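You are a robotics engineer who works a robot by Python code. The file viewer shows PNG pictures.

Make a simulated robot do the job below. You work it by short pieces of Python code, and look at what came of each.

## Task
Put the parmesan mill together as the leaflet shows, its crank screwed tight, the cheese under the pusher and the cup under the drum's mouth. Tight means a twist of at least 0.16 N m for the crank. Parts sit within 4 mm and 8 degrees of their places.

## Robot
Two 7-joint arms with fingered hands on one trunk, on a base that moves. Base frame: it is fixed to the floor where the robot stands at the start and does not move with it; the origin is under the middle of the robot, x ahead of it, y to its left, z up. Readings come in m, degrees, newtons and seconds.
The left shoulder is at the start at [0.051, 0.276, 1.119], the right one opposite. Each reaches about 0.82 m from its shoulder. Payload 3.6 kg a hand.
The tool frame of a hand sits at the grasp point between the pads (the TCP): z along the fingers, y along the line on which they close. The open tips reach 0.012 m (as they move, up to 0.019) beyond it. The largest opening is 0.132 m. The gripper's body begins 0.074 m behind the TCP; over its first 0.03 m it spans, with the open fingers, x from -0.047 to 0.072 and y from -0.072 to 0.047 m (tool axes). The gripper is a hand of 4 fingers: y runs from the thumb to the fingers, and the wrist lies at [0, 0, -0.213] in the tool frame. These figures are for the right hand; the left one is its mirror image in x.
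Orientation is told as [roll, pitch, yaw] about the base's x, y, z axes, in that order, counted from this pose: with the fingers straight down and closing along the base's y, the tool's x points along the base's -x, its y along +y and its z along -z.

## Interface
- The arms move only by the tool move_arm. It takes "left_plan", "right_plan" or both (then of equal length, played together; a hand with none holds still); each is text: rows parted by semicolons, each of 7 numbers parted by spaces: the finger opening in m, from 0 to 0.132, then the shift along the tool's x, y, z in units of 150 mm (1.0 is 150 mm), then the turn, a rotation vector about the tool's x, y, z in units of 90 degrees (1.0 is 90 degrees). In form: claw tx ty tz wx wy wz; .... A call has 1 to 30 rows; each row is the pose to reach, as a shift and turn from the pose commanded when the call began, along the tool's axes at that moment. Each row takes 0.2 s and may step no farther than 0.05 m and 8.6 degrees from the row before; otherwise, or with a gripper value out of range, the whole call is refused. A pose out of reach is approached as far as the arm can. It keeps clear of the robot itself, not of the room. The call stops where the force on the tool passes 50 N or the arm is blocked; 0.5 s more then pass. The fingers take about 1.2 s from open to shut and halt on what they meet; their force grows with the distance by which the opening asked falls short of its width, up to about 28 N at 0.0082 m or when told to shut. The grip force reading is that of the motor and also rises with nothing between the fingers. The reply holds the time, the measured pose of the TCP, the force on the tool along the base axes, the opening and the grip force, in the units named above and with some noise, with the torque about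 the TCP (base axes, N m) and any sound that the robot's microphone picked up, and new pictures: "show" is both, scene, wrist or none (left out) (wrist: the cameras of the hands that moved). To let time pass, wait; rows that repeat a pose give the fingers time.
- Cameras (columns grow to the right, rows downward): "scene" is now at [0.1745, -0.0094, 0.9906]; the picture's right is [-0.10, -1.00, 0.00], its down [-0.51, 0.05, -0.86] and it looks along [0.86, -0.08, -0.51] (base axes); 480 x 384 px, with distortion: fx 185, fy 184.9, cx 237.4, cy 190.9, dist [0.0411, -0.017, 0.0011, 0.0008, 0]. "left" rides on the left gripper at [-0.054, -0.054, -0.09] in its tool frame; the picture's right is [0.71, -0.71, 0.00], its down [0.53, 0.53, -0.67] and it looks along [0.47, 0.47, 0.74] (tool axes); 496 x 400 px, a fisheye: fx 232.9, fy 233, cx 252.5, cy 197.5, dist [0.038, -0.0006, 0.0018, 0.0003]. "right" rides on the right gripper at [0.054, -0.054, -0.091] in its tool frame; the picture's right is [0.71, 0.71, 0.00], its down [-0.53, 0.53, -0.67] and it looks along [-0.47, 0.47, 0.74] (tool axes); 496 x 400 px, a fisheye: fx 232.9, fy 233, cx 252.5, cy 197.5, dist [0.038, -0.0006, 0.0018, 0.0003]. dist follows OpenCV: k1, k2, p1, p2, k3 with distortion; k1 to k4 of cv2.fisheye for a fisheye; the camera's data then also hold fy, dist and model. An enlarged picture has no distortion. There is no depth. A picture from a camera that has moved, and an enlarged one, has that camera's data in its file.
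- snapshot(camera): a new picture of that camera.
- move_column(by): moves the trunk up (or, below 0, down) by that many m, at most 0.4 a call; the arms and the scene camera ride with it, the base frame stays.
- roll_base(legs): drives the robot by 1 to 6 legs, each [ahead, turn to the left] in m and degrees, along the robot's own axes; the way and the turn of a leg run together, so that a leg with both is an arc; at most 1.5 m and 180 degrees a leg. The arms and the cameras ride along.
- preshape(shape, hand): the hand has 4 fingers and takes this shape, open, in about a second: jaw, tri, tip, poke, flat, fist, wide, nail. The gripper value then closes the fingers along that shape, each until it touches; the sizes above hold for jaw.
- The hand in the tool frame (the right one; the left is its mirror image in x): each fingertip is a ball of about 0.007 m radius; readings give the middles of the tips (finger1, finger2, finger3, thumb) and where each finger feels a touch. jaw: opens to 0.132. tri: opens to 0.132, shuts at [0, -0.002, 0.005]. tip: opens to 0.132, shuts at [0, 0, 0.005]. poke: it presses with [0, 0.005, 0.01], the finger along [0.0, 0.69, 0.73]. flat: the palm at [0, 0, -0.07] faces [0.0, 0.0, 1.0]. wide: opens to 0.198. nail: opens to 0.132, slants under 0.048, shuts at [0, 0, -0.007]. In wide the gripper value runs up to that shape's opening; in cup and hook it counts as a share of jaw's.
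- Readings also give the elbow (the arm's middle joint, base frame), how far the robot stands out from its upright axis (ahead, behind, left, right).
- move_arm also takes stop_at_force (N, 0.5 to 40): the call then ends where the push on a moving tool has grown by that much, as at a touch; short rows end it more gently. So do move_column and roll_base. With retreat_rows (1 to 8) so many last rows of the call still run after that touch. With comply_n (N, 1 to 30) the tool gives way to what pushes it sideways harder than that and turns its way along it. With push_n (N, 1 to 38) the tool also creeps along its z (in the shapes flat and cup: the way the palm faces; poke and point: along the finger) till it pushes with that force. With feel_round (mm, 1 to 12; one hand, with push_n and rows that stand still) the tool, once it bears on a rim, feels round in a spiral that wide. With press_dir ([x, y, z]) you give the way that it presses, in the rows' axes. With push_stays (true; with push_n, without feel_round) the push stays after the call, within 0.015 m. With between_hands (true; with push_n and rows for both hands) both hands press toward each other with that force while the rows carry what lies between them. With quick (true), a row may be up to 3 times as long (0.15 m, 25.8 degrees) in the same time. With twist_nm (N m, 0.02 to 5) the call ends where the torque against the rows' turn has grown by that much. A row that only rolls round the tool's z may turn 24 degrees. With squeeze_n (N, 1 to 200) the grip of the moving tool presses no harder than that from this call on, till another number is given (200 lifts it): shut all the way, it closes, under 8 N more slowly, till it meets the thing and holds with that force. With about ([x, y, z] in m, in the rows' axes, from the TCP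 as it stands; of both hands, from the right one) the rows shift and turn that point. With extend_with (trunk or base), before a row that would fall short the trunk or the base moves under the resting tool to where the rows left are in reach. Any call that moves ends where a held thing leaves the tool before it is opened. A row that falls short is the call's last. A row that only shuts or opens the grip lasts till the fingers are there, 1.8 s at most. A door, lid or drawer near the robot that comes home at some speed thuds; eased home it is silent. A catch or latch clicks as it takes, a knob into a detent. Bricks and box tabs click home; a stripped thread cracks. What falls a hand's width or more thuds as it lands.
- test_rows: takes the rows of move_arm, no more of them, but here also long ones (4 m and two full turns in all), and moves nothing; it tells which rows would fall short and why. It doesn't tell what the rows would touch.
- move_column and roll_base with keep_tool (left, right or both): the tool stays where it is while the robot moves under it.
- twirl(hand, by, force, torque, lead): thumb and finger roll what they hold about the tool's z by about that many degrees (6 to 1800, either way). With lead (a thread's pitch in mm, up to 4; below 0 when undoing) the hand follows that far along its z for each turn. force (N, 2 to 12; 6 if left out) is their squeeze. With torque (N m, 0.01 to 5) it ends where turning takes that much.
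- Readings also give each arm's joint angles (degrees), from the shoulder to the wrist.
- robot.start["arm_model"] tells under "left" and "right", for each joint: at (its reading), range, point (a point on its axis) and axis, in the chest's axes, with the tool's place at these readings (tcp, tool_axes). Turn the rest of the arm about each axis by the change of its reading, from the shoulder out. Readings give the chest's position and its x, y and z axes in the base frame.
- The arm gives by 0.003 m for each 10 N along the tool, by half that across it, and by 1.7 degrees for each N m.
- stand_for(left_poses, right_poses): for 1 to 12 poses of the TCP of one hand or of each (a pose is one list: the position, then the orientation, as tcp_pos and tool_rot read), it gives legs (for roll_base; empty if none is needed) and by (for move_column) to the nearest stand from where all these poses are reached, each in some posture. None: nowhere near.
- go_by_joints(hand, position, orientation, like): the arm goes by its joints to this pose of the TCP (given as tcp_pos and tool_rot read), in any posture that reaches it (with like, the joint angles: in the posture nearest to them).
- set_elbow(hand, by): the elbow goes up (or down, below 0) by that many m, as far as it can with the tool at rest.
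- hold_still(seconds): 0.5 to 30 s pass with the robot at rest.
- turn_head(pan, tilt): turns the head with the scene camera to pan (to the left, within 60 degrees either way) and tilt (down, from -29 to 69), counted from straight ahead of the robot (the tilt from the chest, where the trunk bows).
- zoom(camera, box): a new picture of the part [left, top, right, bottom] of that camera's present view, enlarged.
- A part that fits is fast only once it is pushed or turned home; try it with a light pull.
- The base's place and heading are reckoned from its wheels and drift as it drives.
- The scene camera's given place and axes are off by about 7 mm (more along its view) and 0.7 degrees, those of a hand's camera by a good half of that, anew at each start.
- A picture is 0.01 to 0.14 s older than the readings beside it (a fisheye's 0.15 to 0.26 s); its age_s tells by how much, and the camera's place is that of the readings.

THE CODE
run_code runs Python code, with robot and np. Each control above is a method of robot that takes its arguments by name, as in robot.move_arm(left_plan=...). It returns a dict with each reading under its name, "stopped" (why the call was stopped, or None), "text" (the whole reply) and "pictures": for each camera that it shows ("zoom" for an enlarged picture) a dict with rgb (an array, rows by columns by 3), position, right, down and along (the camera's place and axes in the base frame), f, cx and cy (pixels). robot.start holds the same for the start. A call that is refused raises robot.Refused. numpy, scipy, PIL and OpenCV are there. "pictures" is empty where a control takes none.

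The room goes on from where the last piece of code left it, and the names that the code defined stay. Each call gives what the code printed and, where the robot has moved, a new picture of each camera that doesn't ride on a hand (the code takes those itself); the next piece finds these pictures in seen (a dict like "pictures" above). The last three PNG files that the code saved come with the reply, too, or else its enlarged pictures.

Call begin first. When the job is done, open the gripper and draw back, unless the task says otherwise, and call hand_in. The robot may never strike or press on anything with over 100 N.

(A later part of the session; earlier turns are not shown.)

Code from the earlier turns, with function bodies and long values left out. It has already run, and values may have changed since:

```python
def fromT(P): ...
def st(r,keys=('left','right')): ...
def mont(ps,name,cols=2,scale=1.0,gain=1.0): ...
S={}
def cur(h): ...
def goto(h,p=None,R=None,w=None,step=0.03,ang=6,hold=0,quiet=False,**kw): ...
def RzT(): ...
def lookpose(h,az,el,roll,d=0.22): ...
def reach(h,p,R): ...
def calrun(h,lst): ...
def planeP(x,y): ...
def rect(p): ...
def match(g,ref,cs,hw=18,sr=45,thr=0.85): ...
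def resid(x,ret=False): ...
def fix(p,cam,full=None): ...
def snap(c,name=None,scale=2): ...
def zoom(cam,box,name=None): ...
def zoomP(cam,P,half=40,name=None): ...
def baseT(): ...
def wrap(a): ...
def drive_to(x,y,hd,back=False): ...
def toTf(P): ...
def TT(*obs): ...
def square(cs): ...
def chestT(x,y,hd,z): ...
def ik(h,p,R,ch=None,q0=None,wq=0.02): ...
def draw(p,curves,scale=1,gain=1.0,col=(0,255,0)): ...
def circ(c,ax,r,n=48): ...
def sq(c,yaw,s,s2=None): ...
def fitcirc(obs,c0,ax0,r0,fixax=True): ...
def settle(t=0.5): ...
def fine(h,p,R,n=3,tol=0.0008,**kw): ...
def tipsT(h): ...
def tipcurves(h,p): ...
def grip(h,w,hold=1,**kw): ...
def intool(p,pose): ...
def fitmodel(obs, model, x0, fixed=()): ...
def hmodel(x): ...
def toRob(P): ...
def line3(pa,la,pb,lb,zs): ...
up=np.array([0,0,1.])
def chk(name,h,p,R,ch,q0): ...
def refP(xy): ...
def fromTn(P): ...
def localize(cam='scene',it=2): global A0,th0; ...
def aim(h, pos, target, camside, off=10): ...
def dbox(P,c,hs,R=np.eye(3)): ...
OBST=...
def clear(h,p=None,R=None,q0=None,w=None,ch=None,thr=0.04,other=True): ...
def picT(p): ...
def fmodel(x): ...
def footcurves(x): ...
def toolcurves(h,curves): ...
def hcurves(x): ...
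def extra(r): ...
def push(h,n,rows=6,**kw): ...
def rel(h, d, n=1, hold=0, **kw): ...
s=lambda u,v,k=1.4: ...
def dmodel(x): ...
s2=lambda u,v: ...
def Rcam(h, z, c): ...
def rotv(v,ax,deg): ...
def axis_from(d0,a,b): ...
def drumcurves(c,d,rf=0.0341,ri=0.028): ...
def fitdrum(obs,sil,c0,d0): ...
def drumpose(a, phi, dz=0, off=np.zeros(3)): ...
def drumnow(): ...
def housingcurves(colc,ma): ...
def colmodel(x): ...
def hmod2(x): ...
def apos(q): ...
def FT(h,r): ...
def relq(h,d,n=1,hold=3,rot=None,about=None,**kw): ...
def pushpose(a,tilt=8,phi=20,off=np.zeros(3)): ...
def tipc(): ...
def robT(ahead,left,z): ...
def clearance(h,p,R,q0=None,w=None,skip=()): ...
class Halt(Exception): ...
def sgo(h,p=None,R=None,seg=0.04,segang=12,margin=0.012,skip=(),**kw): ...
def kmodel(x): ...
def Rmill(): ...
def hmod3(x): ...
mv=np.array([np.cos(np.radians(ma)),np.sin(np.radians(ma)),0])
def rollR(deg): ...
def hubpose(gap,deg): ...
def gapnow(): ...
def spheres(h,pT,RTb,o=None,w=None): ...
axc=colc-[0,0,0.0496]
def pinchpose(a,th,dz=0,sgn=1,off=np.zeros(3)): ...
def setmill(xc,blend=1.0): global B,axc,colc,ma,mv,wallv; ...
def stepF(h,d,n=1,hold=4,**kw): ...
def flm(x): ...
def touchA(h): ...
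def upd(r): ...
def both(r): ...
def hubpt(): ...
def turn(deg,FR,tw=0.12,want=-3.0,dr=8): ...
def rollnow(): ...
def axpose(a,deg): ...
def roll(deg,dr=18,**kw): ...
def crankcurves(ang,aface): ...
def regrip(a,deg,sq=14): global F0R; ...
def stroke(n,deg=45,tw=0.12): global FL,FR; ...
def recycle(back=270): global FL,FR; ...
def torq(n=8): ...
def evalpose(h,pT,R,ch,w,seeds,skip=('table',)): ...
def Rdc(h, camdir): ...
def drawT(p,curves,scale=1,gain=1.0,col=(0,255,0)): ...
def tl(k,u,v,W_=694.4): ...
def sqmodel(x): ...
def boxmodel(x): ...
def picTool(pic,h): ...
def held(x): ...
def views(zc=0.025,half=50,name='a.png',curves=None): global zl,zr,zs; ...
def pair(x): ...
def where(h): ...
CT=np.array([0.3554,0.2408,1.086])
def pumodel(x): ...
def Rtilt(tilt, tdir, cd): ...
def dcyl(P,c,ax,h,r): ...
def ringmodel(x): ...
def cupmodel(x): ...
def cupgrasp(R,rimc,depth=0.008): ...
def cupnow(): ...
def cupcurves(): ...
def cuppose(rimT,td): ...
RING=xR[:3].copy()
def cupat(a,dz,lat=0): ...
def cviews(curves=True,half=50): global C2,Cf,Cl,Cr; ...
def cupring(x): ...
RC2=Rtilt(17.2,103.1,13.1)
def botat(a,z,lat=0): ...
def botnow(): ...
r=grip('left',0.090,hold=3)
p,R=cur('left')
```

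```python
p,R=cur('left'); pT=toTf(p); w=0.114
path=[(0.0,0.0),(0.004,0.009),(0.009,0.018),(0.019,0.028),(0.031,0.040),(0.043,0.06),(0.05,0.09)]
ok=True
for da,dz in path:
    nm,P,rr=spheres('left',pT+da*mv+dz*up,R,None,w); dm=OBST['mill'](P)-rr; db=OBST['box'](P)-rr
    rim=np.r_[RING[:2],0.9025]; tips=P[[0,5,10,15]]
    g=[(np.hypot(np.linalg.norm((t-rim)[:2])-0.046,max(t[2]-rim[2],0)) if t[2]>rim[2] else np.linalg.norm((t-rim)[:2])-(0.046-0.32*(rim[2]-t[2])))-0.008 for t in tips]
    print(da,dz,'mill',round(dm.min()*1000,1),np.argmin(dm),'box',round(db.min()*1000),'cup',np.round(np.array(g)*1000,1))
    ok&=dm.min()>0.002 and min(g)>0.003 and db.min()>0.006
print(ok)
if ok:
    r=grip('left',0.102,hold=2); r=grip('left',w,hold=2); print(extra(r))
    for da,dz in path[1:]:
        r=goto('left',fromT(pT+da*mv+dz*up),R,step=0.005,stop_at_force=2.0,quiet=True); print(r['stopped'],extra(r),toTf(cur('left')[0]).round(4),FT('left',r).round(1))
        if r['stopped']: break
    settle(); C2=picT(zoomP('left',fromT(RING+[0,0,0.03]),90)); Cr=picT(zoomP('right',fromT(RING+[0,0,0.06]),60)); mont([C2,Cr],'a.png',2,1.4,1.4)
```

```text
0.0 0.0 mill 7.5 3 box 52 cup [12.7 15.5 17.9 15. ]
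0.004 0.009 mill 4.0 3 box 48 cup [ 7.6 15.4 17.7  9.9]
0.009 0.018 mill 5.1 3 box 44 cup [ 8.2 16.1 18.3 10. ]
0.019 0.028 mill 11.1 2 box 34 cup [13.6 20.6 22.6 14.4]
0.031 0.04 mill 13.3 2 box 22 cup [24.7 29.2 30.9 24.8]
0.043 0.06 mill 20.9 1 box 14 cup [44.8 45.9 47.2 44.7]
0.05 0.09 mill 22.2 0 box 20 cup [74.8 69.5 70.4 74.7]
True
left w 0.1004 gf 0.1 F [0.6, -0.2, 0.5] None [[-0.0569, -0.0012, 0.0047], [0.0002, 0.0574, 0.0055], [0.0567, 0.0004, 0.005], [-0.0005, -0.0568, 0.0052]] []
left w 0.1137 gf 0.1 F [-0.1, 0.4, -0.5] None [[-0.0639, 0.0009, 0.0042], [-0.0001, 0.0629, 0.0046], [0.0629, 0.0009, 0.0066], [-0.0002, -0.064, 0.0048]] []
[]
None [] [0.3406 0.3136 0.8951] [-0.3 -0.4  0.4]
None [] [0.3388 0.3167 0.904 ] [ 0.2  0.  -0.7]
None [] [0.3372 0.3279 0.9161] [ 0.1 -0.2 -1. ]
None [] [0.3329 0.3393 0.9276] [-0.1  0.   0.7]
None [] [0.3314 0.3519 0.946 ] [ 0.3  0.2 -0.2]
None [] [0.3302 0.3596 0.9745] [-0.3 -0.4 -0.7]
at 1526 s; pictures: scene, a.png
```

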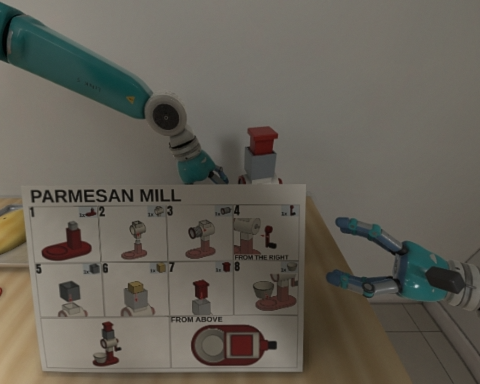

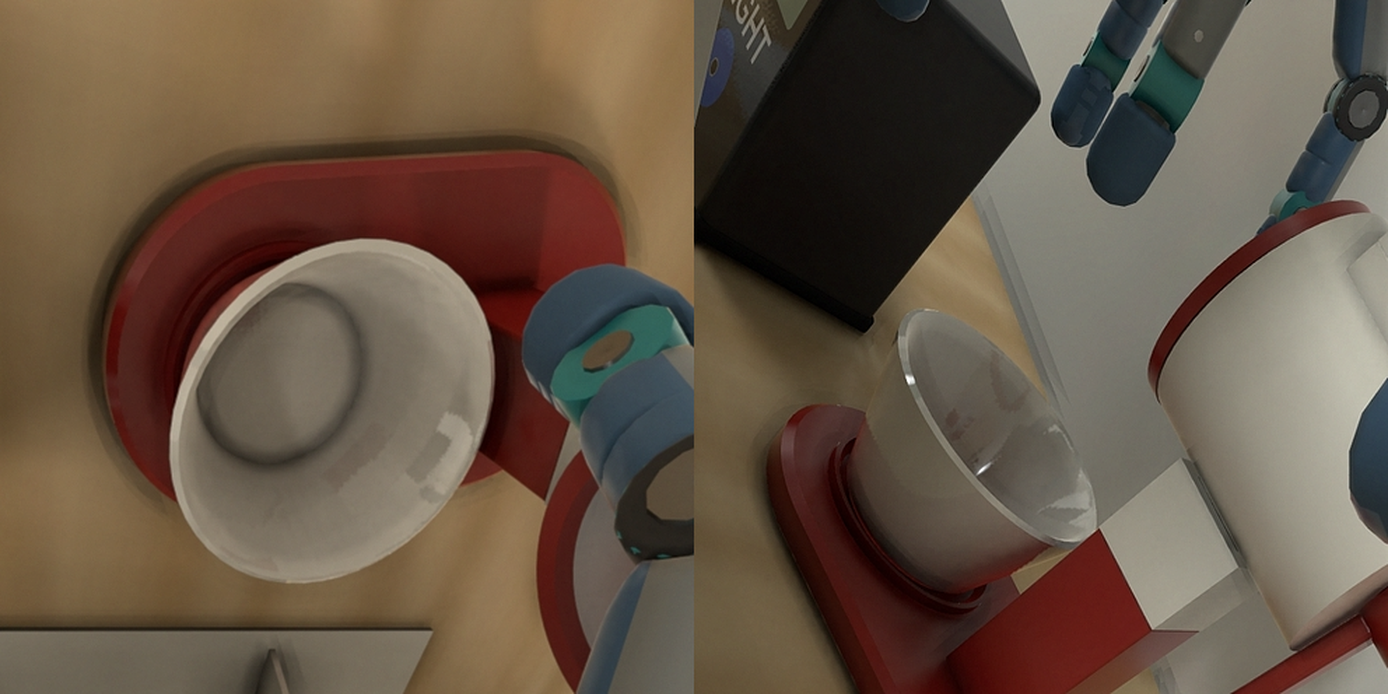

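```python
Va,Vr=C2,Cr
Vr2=picT(zoomP('right',fromT(RING+[0,0,0.02]),35))
grip('left',0.09)
sgo('left',fromT([0.33,0.375,1.0]),RC2,margin=0.012,step=0.015)
R=Rtilt(18,103.1,80)
sgo('left',fromT([0.33,0.385,1.02]),R,margin=0.012,step=0.015,ang=6,segang=20); settle()
Vb=picT(zoomP('left',fromT(RING+[0,0,0.03]),70)); l=snap('left')
mont([Va,Vr2,Vb,l],'a.png',2,1.4,1.5)
```

```text
left w 0.0897 gf 0.0 F [0.0, -0.1, 0.4] None [[-0.0509, -0.0006, 0.0051], [-0.0002, 0.0505, 0.0047], [0.0508, 0.0004, 0.006], [-0.0009, -0.0519, 0.0045]] []
left [ 65.  63. -91.  98. -99.  43.  44.] e 0.0 elbow [0.23  0.671 1.352] ['box:finger 34']
left [ 62.  66. -85. 101. -99.  46. 110.] e 0.0 elbow [0.222 0.69  1.354] []
at 1533 s; pictures: scene, a.png
```

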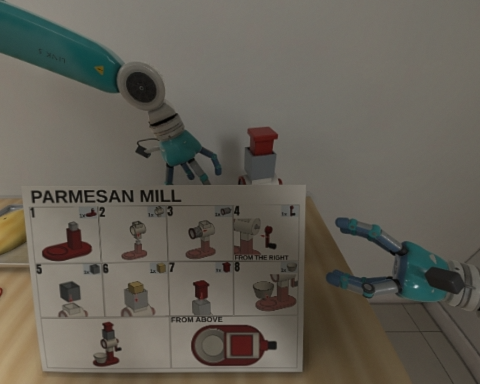

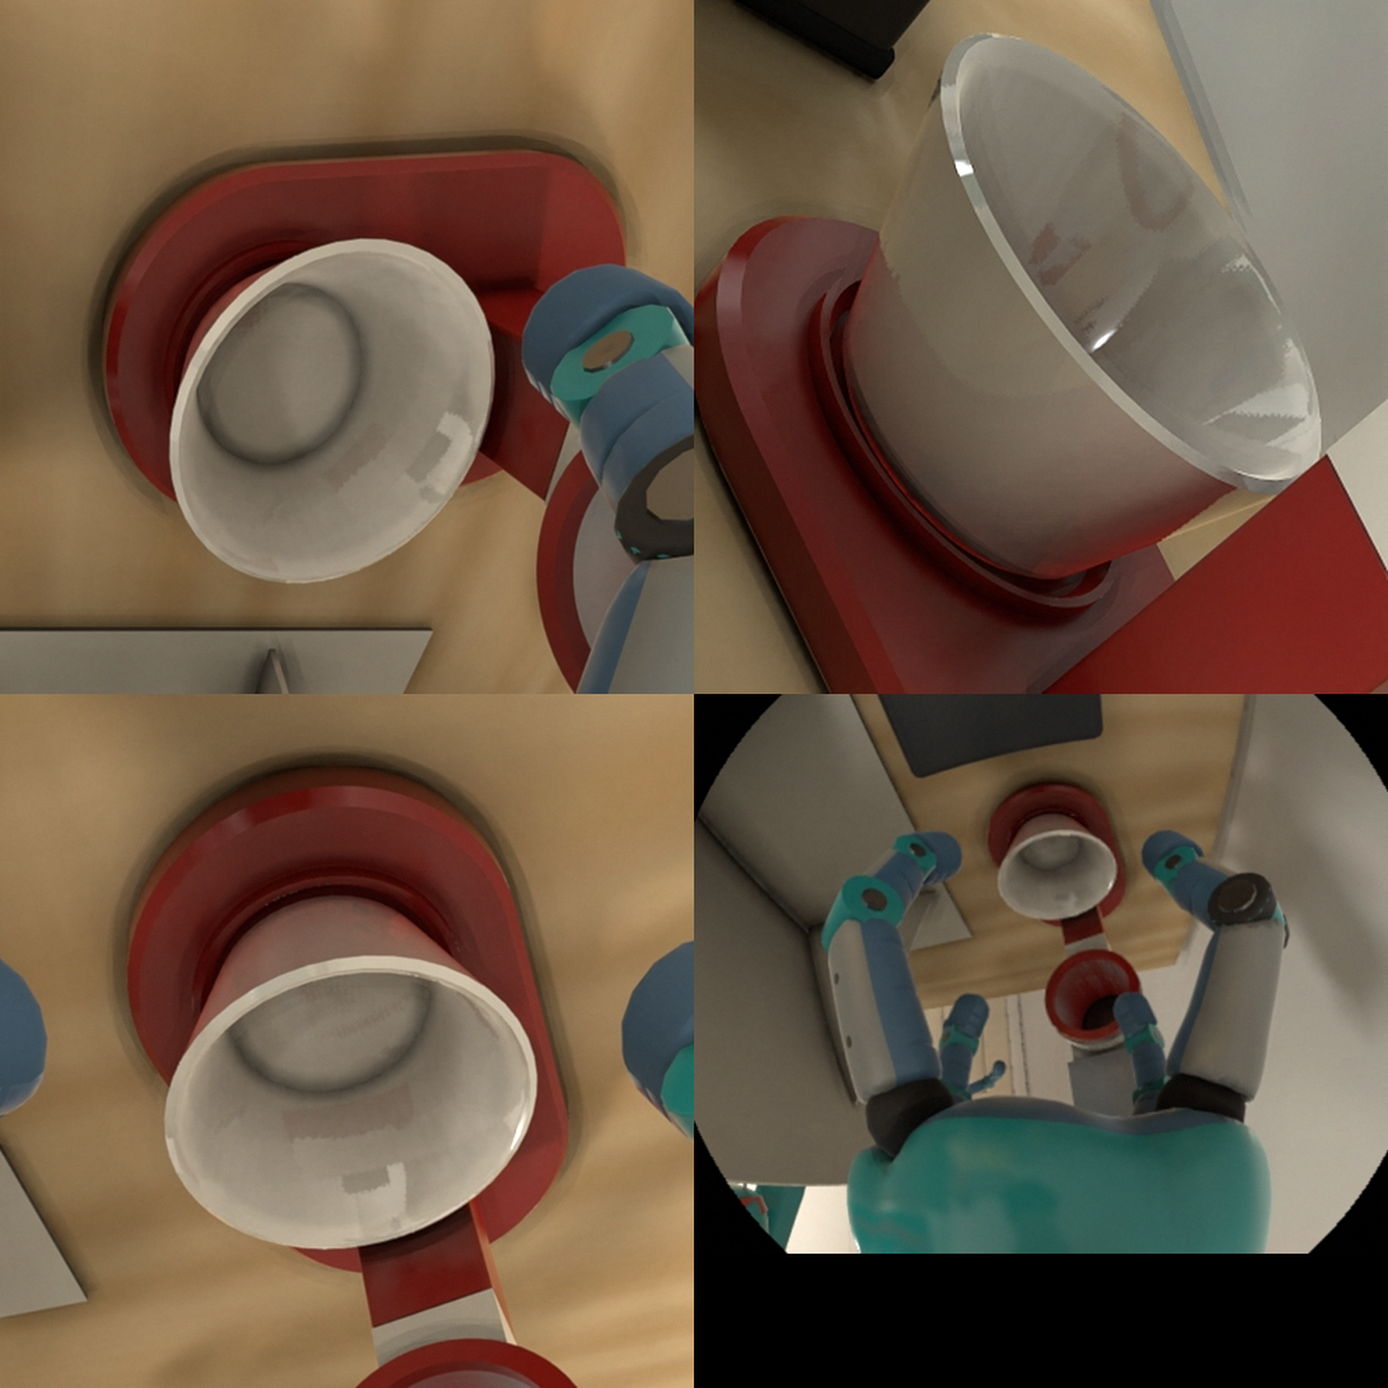

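```python
def cupring3(x):
    M={}
    ax=np.array([x[3],x[4],1.0]); ax/=np.linalg.norm(ax)
    for c in range(3):
        sh=np.array(x[5+3*c:8+3*c]); r=np.array(x[:3])+sh
        M[(c,'rim')]=circ(r,ax,0.046,180); M[(c,'floor')]=circ(r-0.0424*ax,ax,0.0271,180); M[(c,'ring')]=circ(RING+sh,up,0.037,180)
    return M
obs=[(Va,(0,'rim'),[tl(0,*q) for q in [(365,238),(494,370),(290,583),(170,440),(235,299),(435,532)]]),(Va,(0,'floor'),[tl(0,*q) for q in [(365,350),(268,465),(203,410)]]),(Va,(0,'ring'),[tl(0,*q) for q in [(290,241),(210,283),(169,360)]]),
     (Vr2,(1,'rim'),[tl(1,*q) for q in [(990,33),(941,85),(985,240),(1110,405),(1262,492),(1321,430),(1200,168)]]),(Vr2,(1,'ring'),[tl(1,*q) for q in [(823,320),(870,475),(985,577),(1065,606),(1108,580)]]),
     (Vb,(2,'rim'),[tl(2,*q) for q in [(365,956),(165,1130),(537,1080),(340,1249),(240,992),(480,988)]]),(Vb,(2,'floor'),[tl(2,*q) for q in [(330,1095),(235,1025),(430,1000)]]),(Vb,(2,'ring'),[tl(2,*q) for q in [(335,874),(240,915),(430,900)]])]
xf=fitmodel(obs,cupring3,[*RING[:2],0.903,0,0]+[0]*9,fixed=[(i,200) for i in range(5,14)])
ax=np.array([xf[3],xf[4],1]); b=xf[:3]-0.049*ax; print('bottom offset mm',((b-RING)*1000).round(1),'tilt deg',np.degrees(np.hypot(xf[3],xf[4])).round(1))
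sgo('left',fromT([0.33,0.40,1.14]),Rdc('left',60),margin=0.015,step=0.02,ang=6)
sgo('left',fromT([0.33,0.38,1.21]),Rdc('left',13),margin=0.015,step=0.02,ang=6,w=0.12); settle()
Vc=picT(zoomP('left',fromT(axc+0.02*mv),70))
P,R=aim('right',[0.22,0.07,1.0],axc,[0,0,1],off=10)
sgo('right',P,R,margin=0.025,step=0.02,segang=20,ang=6,w=0.13); settle()
Vd=picT(zoomP('right',fromT(axc),135)); Ve=picT(zoomP('right',fromT(axc),60))
mont([Vc,Vd,Ve,snap('left')],'a.png',2,1.4,1.5)
```

```text
x [ 3.379e-01  3.124e-01  9.047e-01 -1.690e-02  1.300e-03  7.000e-04
  8.000e-04  2.200e-03  2.000e-03  9.000e-04 -6.000e-04  1.000e-03
 -5.000e-04 -6.000e-04] rms 0.64 max 2.28
bottom offset mm [ 0.2  0.8 -2.2] tilt deg 1.0
left [ 81.  67. -85. 102. -85.  76.  90.] e 0.0 elbow [0.233 0.663 1.423] []
left [ 87.  67. -81. 100. -80.  84.  44.] e 0.0 elbow [0.233 0.651 1.449] []
right [ 31.   0.   4.  36. 104. -77.  18.] e 0.0 elbow [-0.142 -0.008  1.119] []
at 1544 s; pictures: scene, a.png
```

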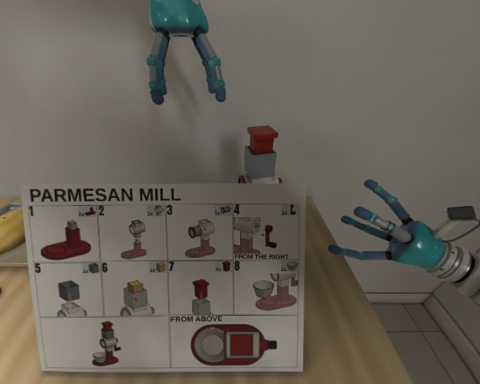

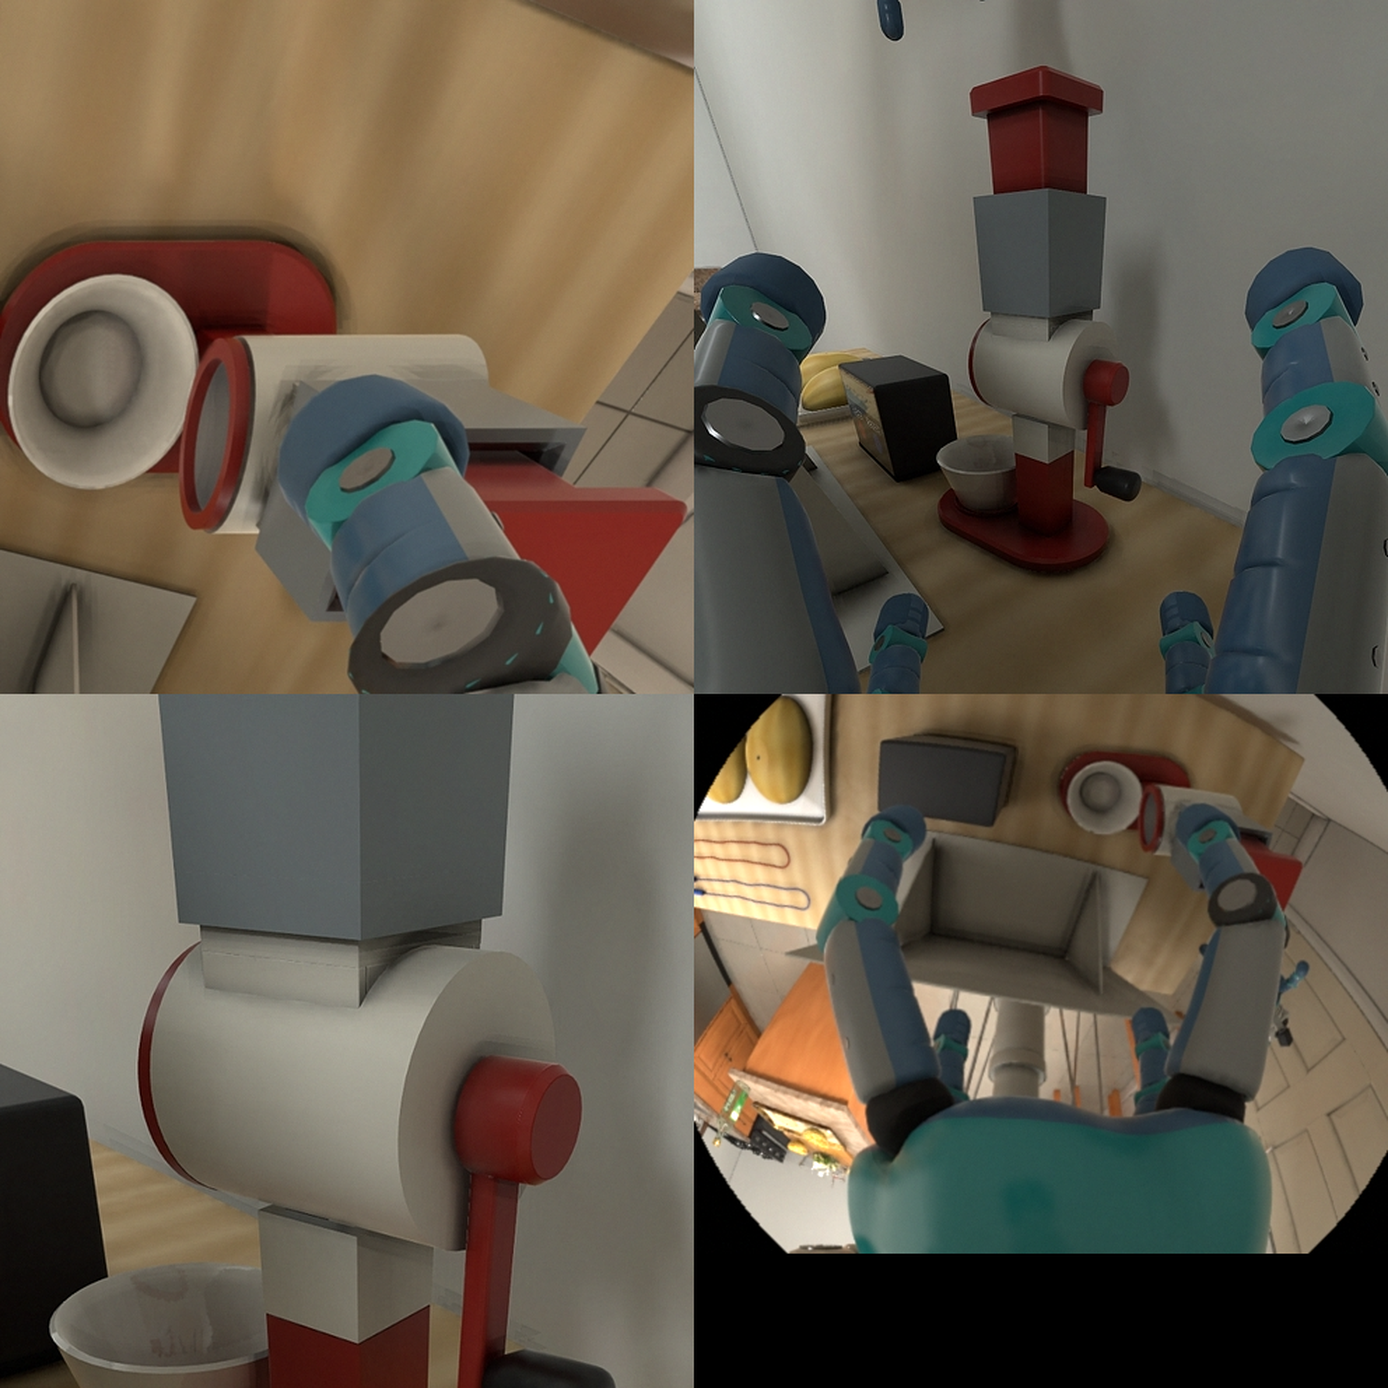

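```python
sgo('left',fromT([0.27,0.55,1.24]),Rdc('left',13),margin=0.02,step=0.03,w=0.13)
P,R=aim('right',[0.13,-0.03,1.05],axc,[0,0,1],off=10)
sgo('right',P,R,margin=0.025,step=0.03,ang=6,w=0.13)
r=upd(robot.hold_still(seconds=4)); print(extra(r)); st(S)
Vd=picT(zoomP('right',fromT(axc),100)); Vs=picT(zoomP('scene',fromT(CT),40))
mont([Vd,Vs],'a.png',2,1.4,1.5)
```

```text
left [ 81. 101. -77. 123. -75.  83.  32.] e 0.0 elbow [0.123 0.796 1.478] []
right [ 14.  13.   5.  74. 102. -80.  43.] e 0.0 elbow [-0.251 -0.046  1.086] []
[]
t=1555.3 stopped=None base=[0.1774, 0.3597, -54.4]
 left: pos=[0.7149, 0.3183, 1.238] rot=[0.3, 0.3, 28.7] F=[1.0, -1.2, 0.6] T=[0.0, -0.01, 0.04] w=0.131 gf=0.0 q=[81.4, 100.9, -77.0, 122.8, -74.7, 83.5, 32.1]
 right: pos=[0.3082, -0.1177, 1.0499] rot=[-90.5, 45.1, 110.8] F=[-0.4, 0.1, -0.5] T=[-0.01, -0.03, -0.02] w=0.1305 gf=0.1 q=[13.4, 12.8, 5.3, 74.4, 102.3, -80.3, 43.3]
at 1555 s; pictures: scene, a.png
```

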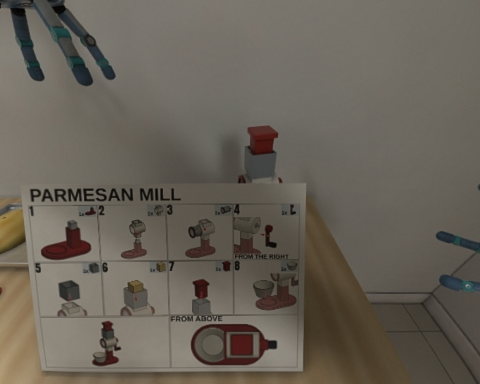

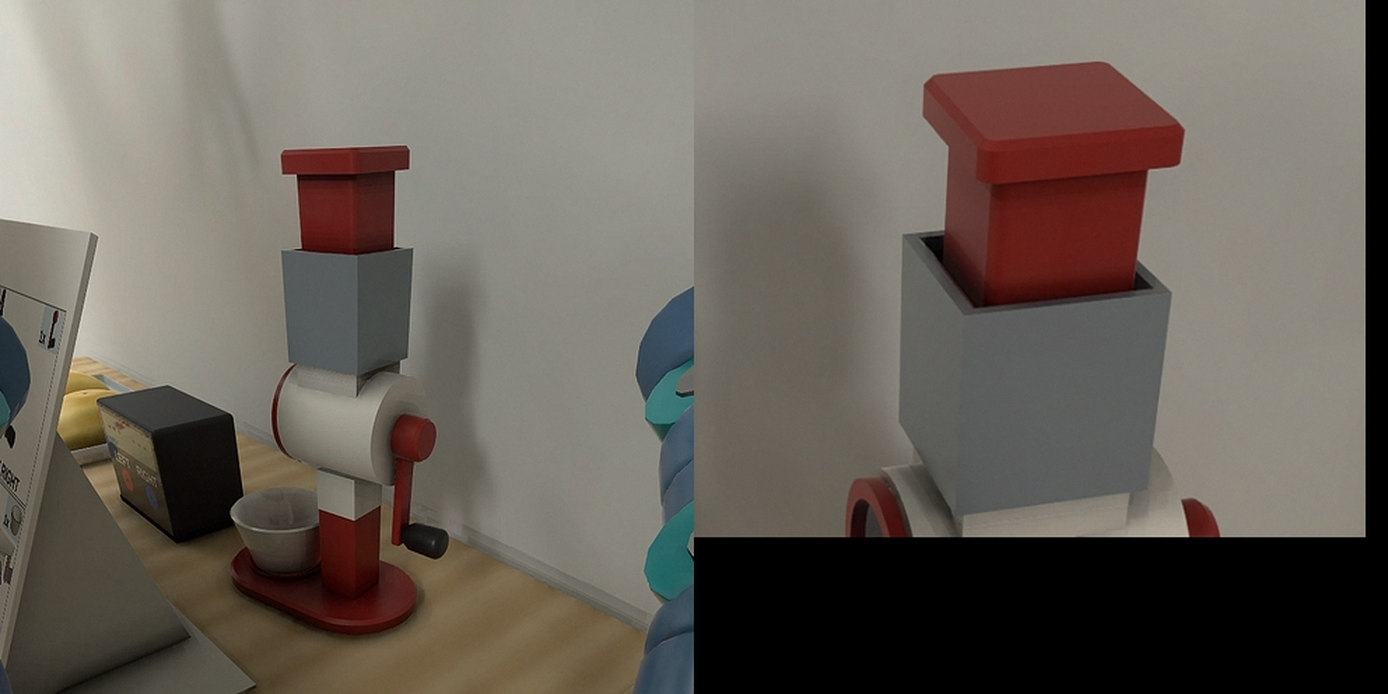

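Request:
hand_in()

```text
Handed in.
```

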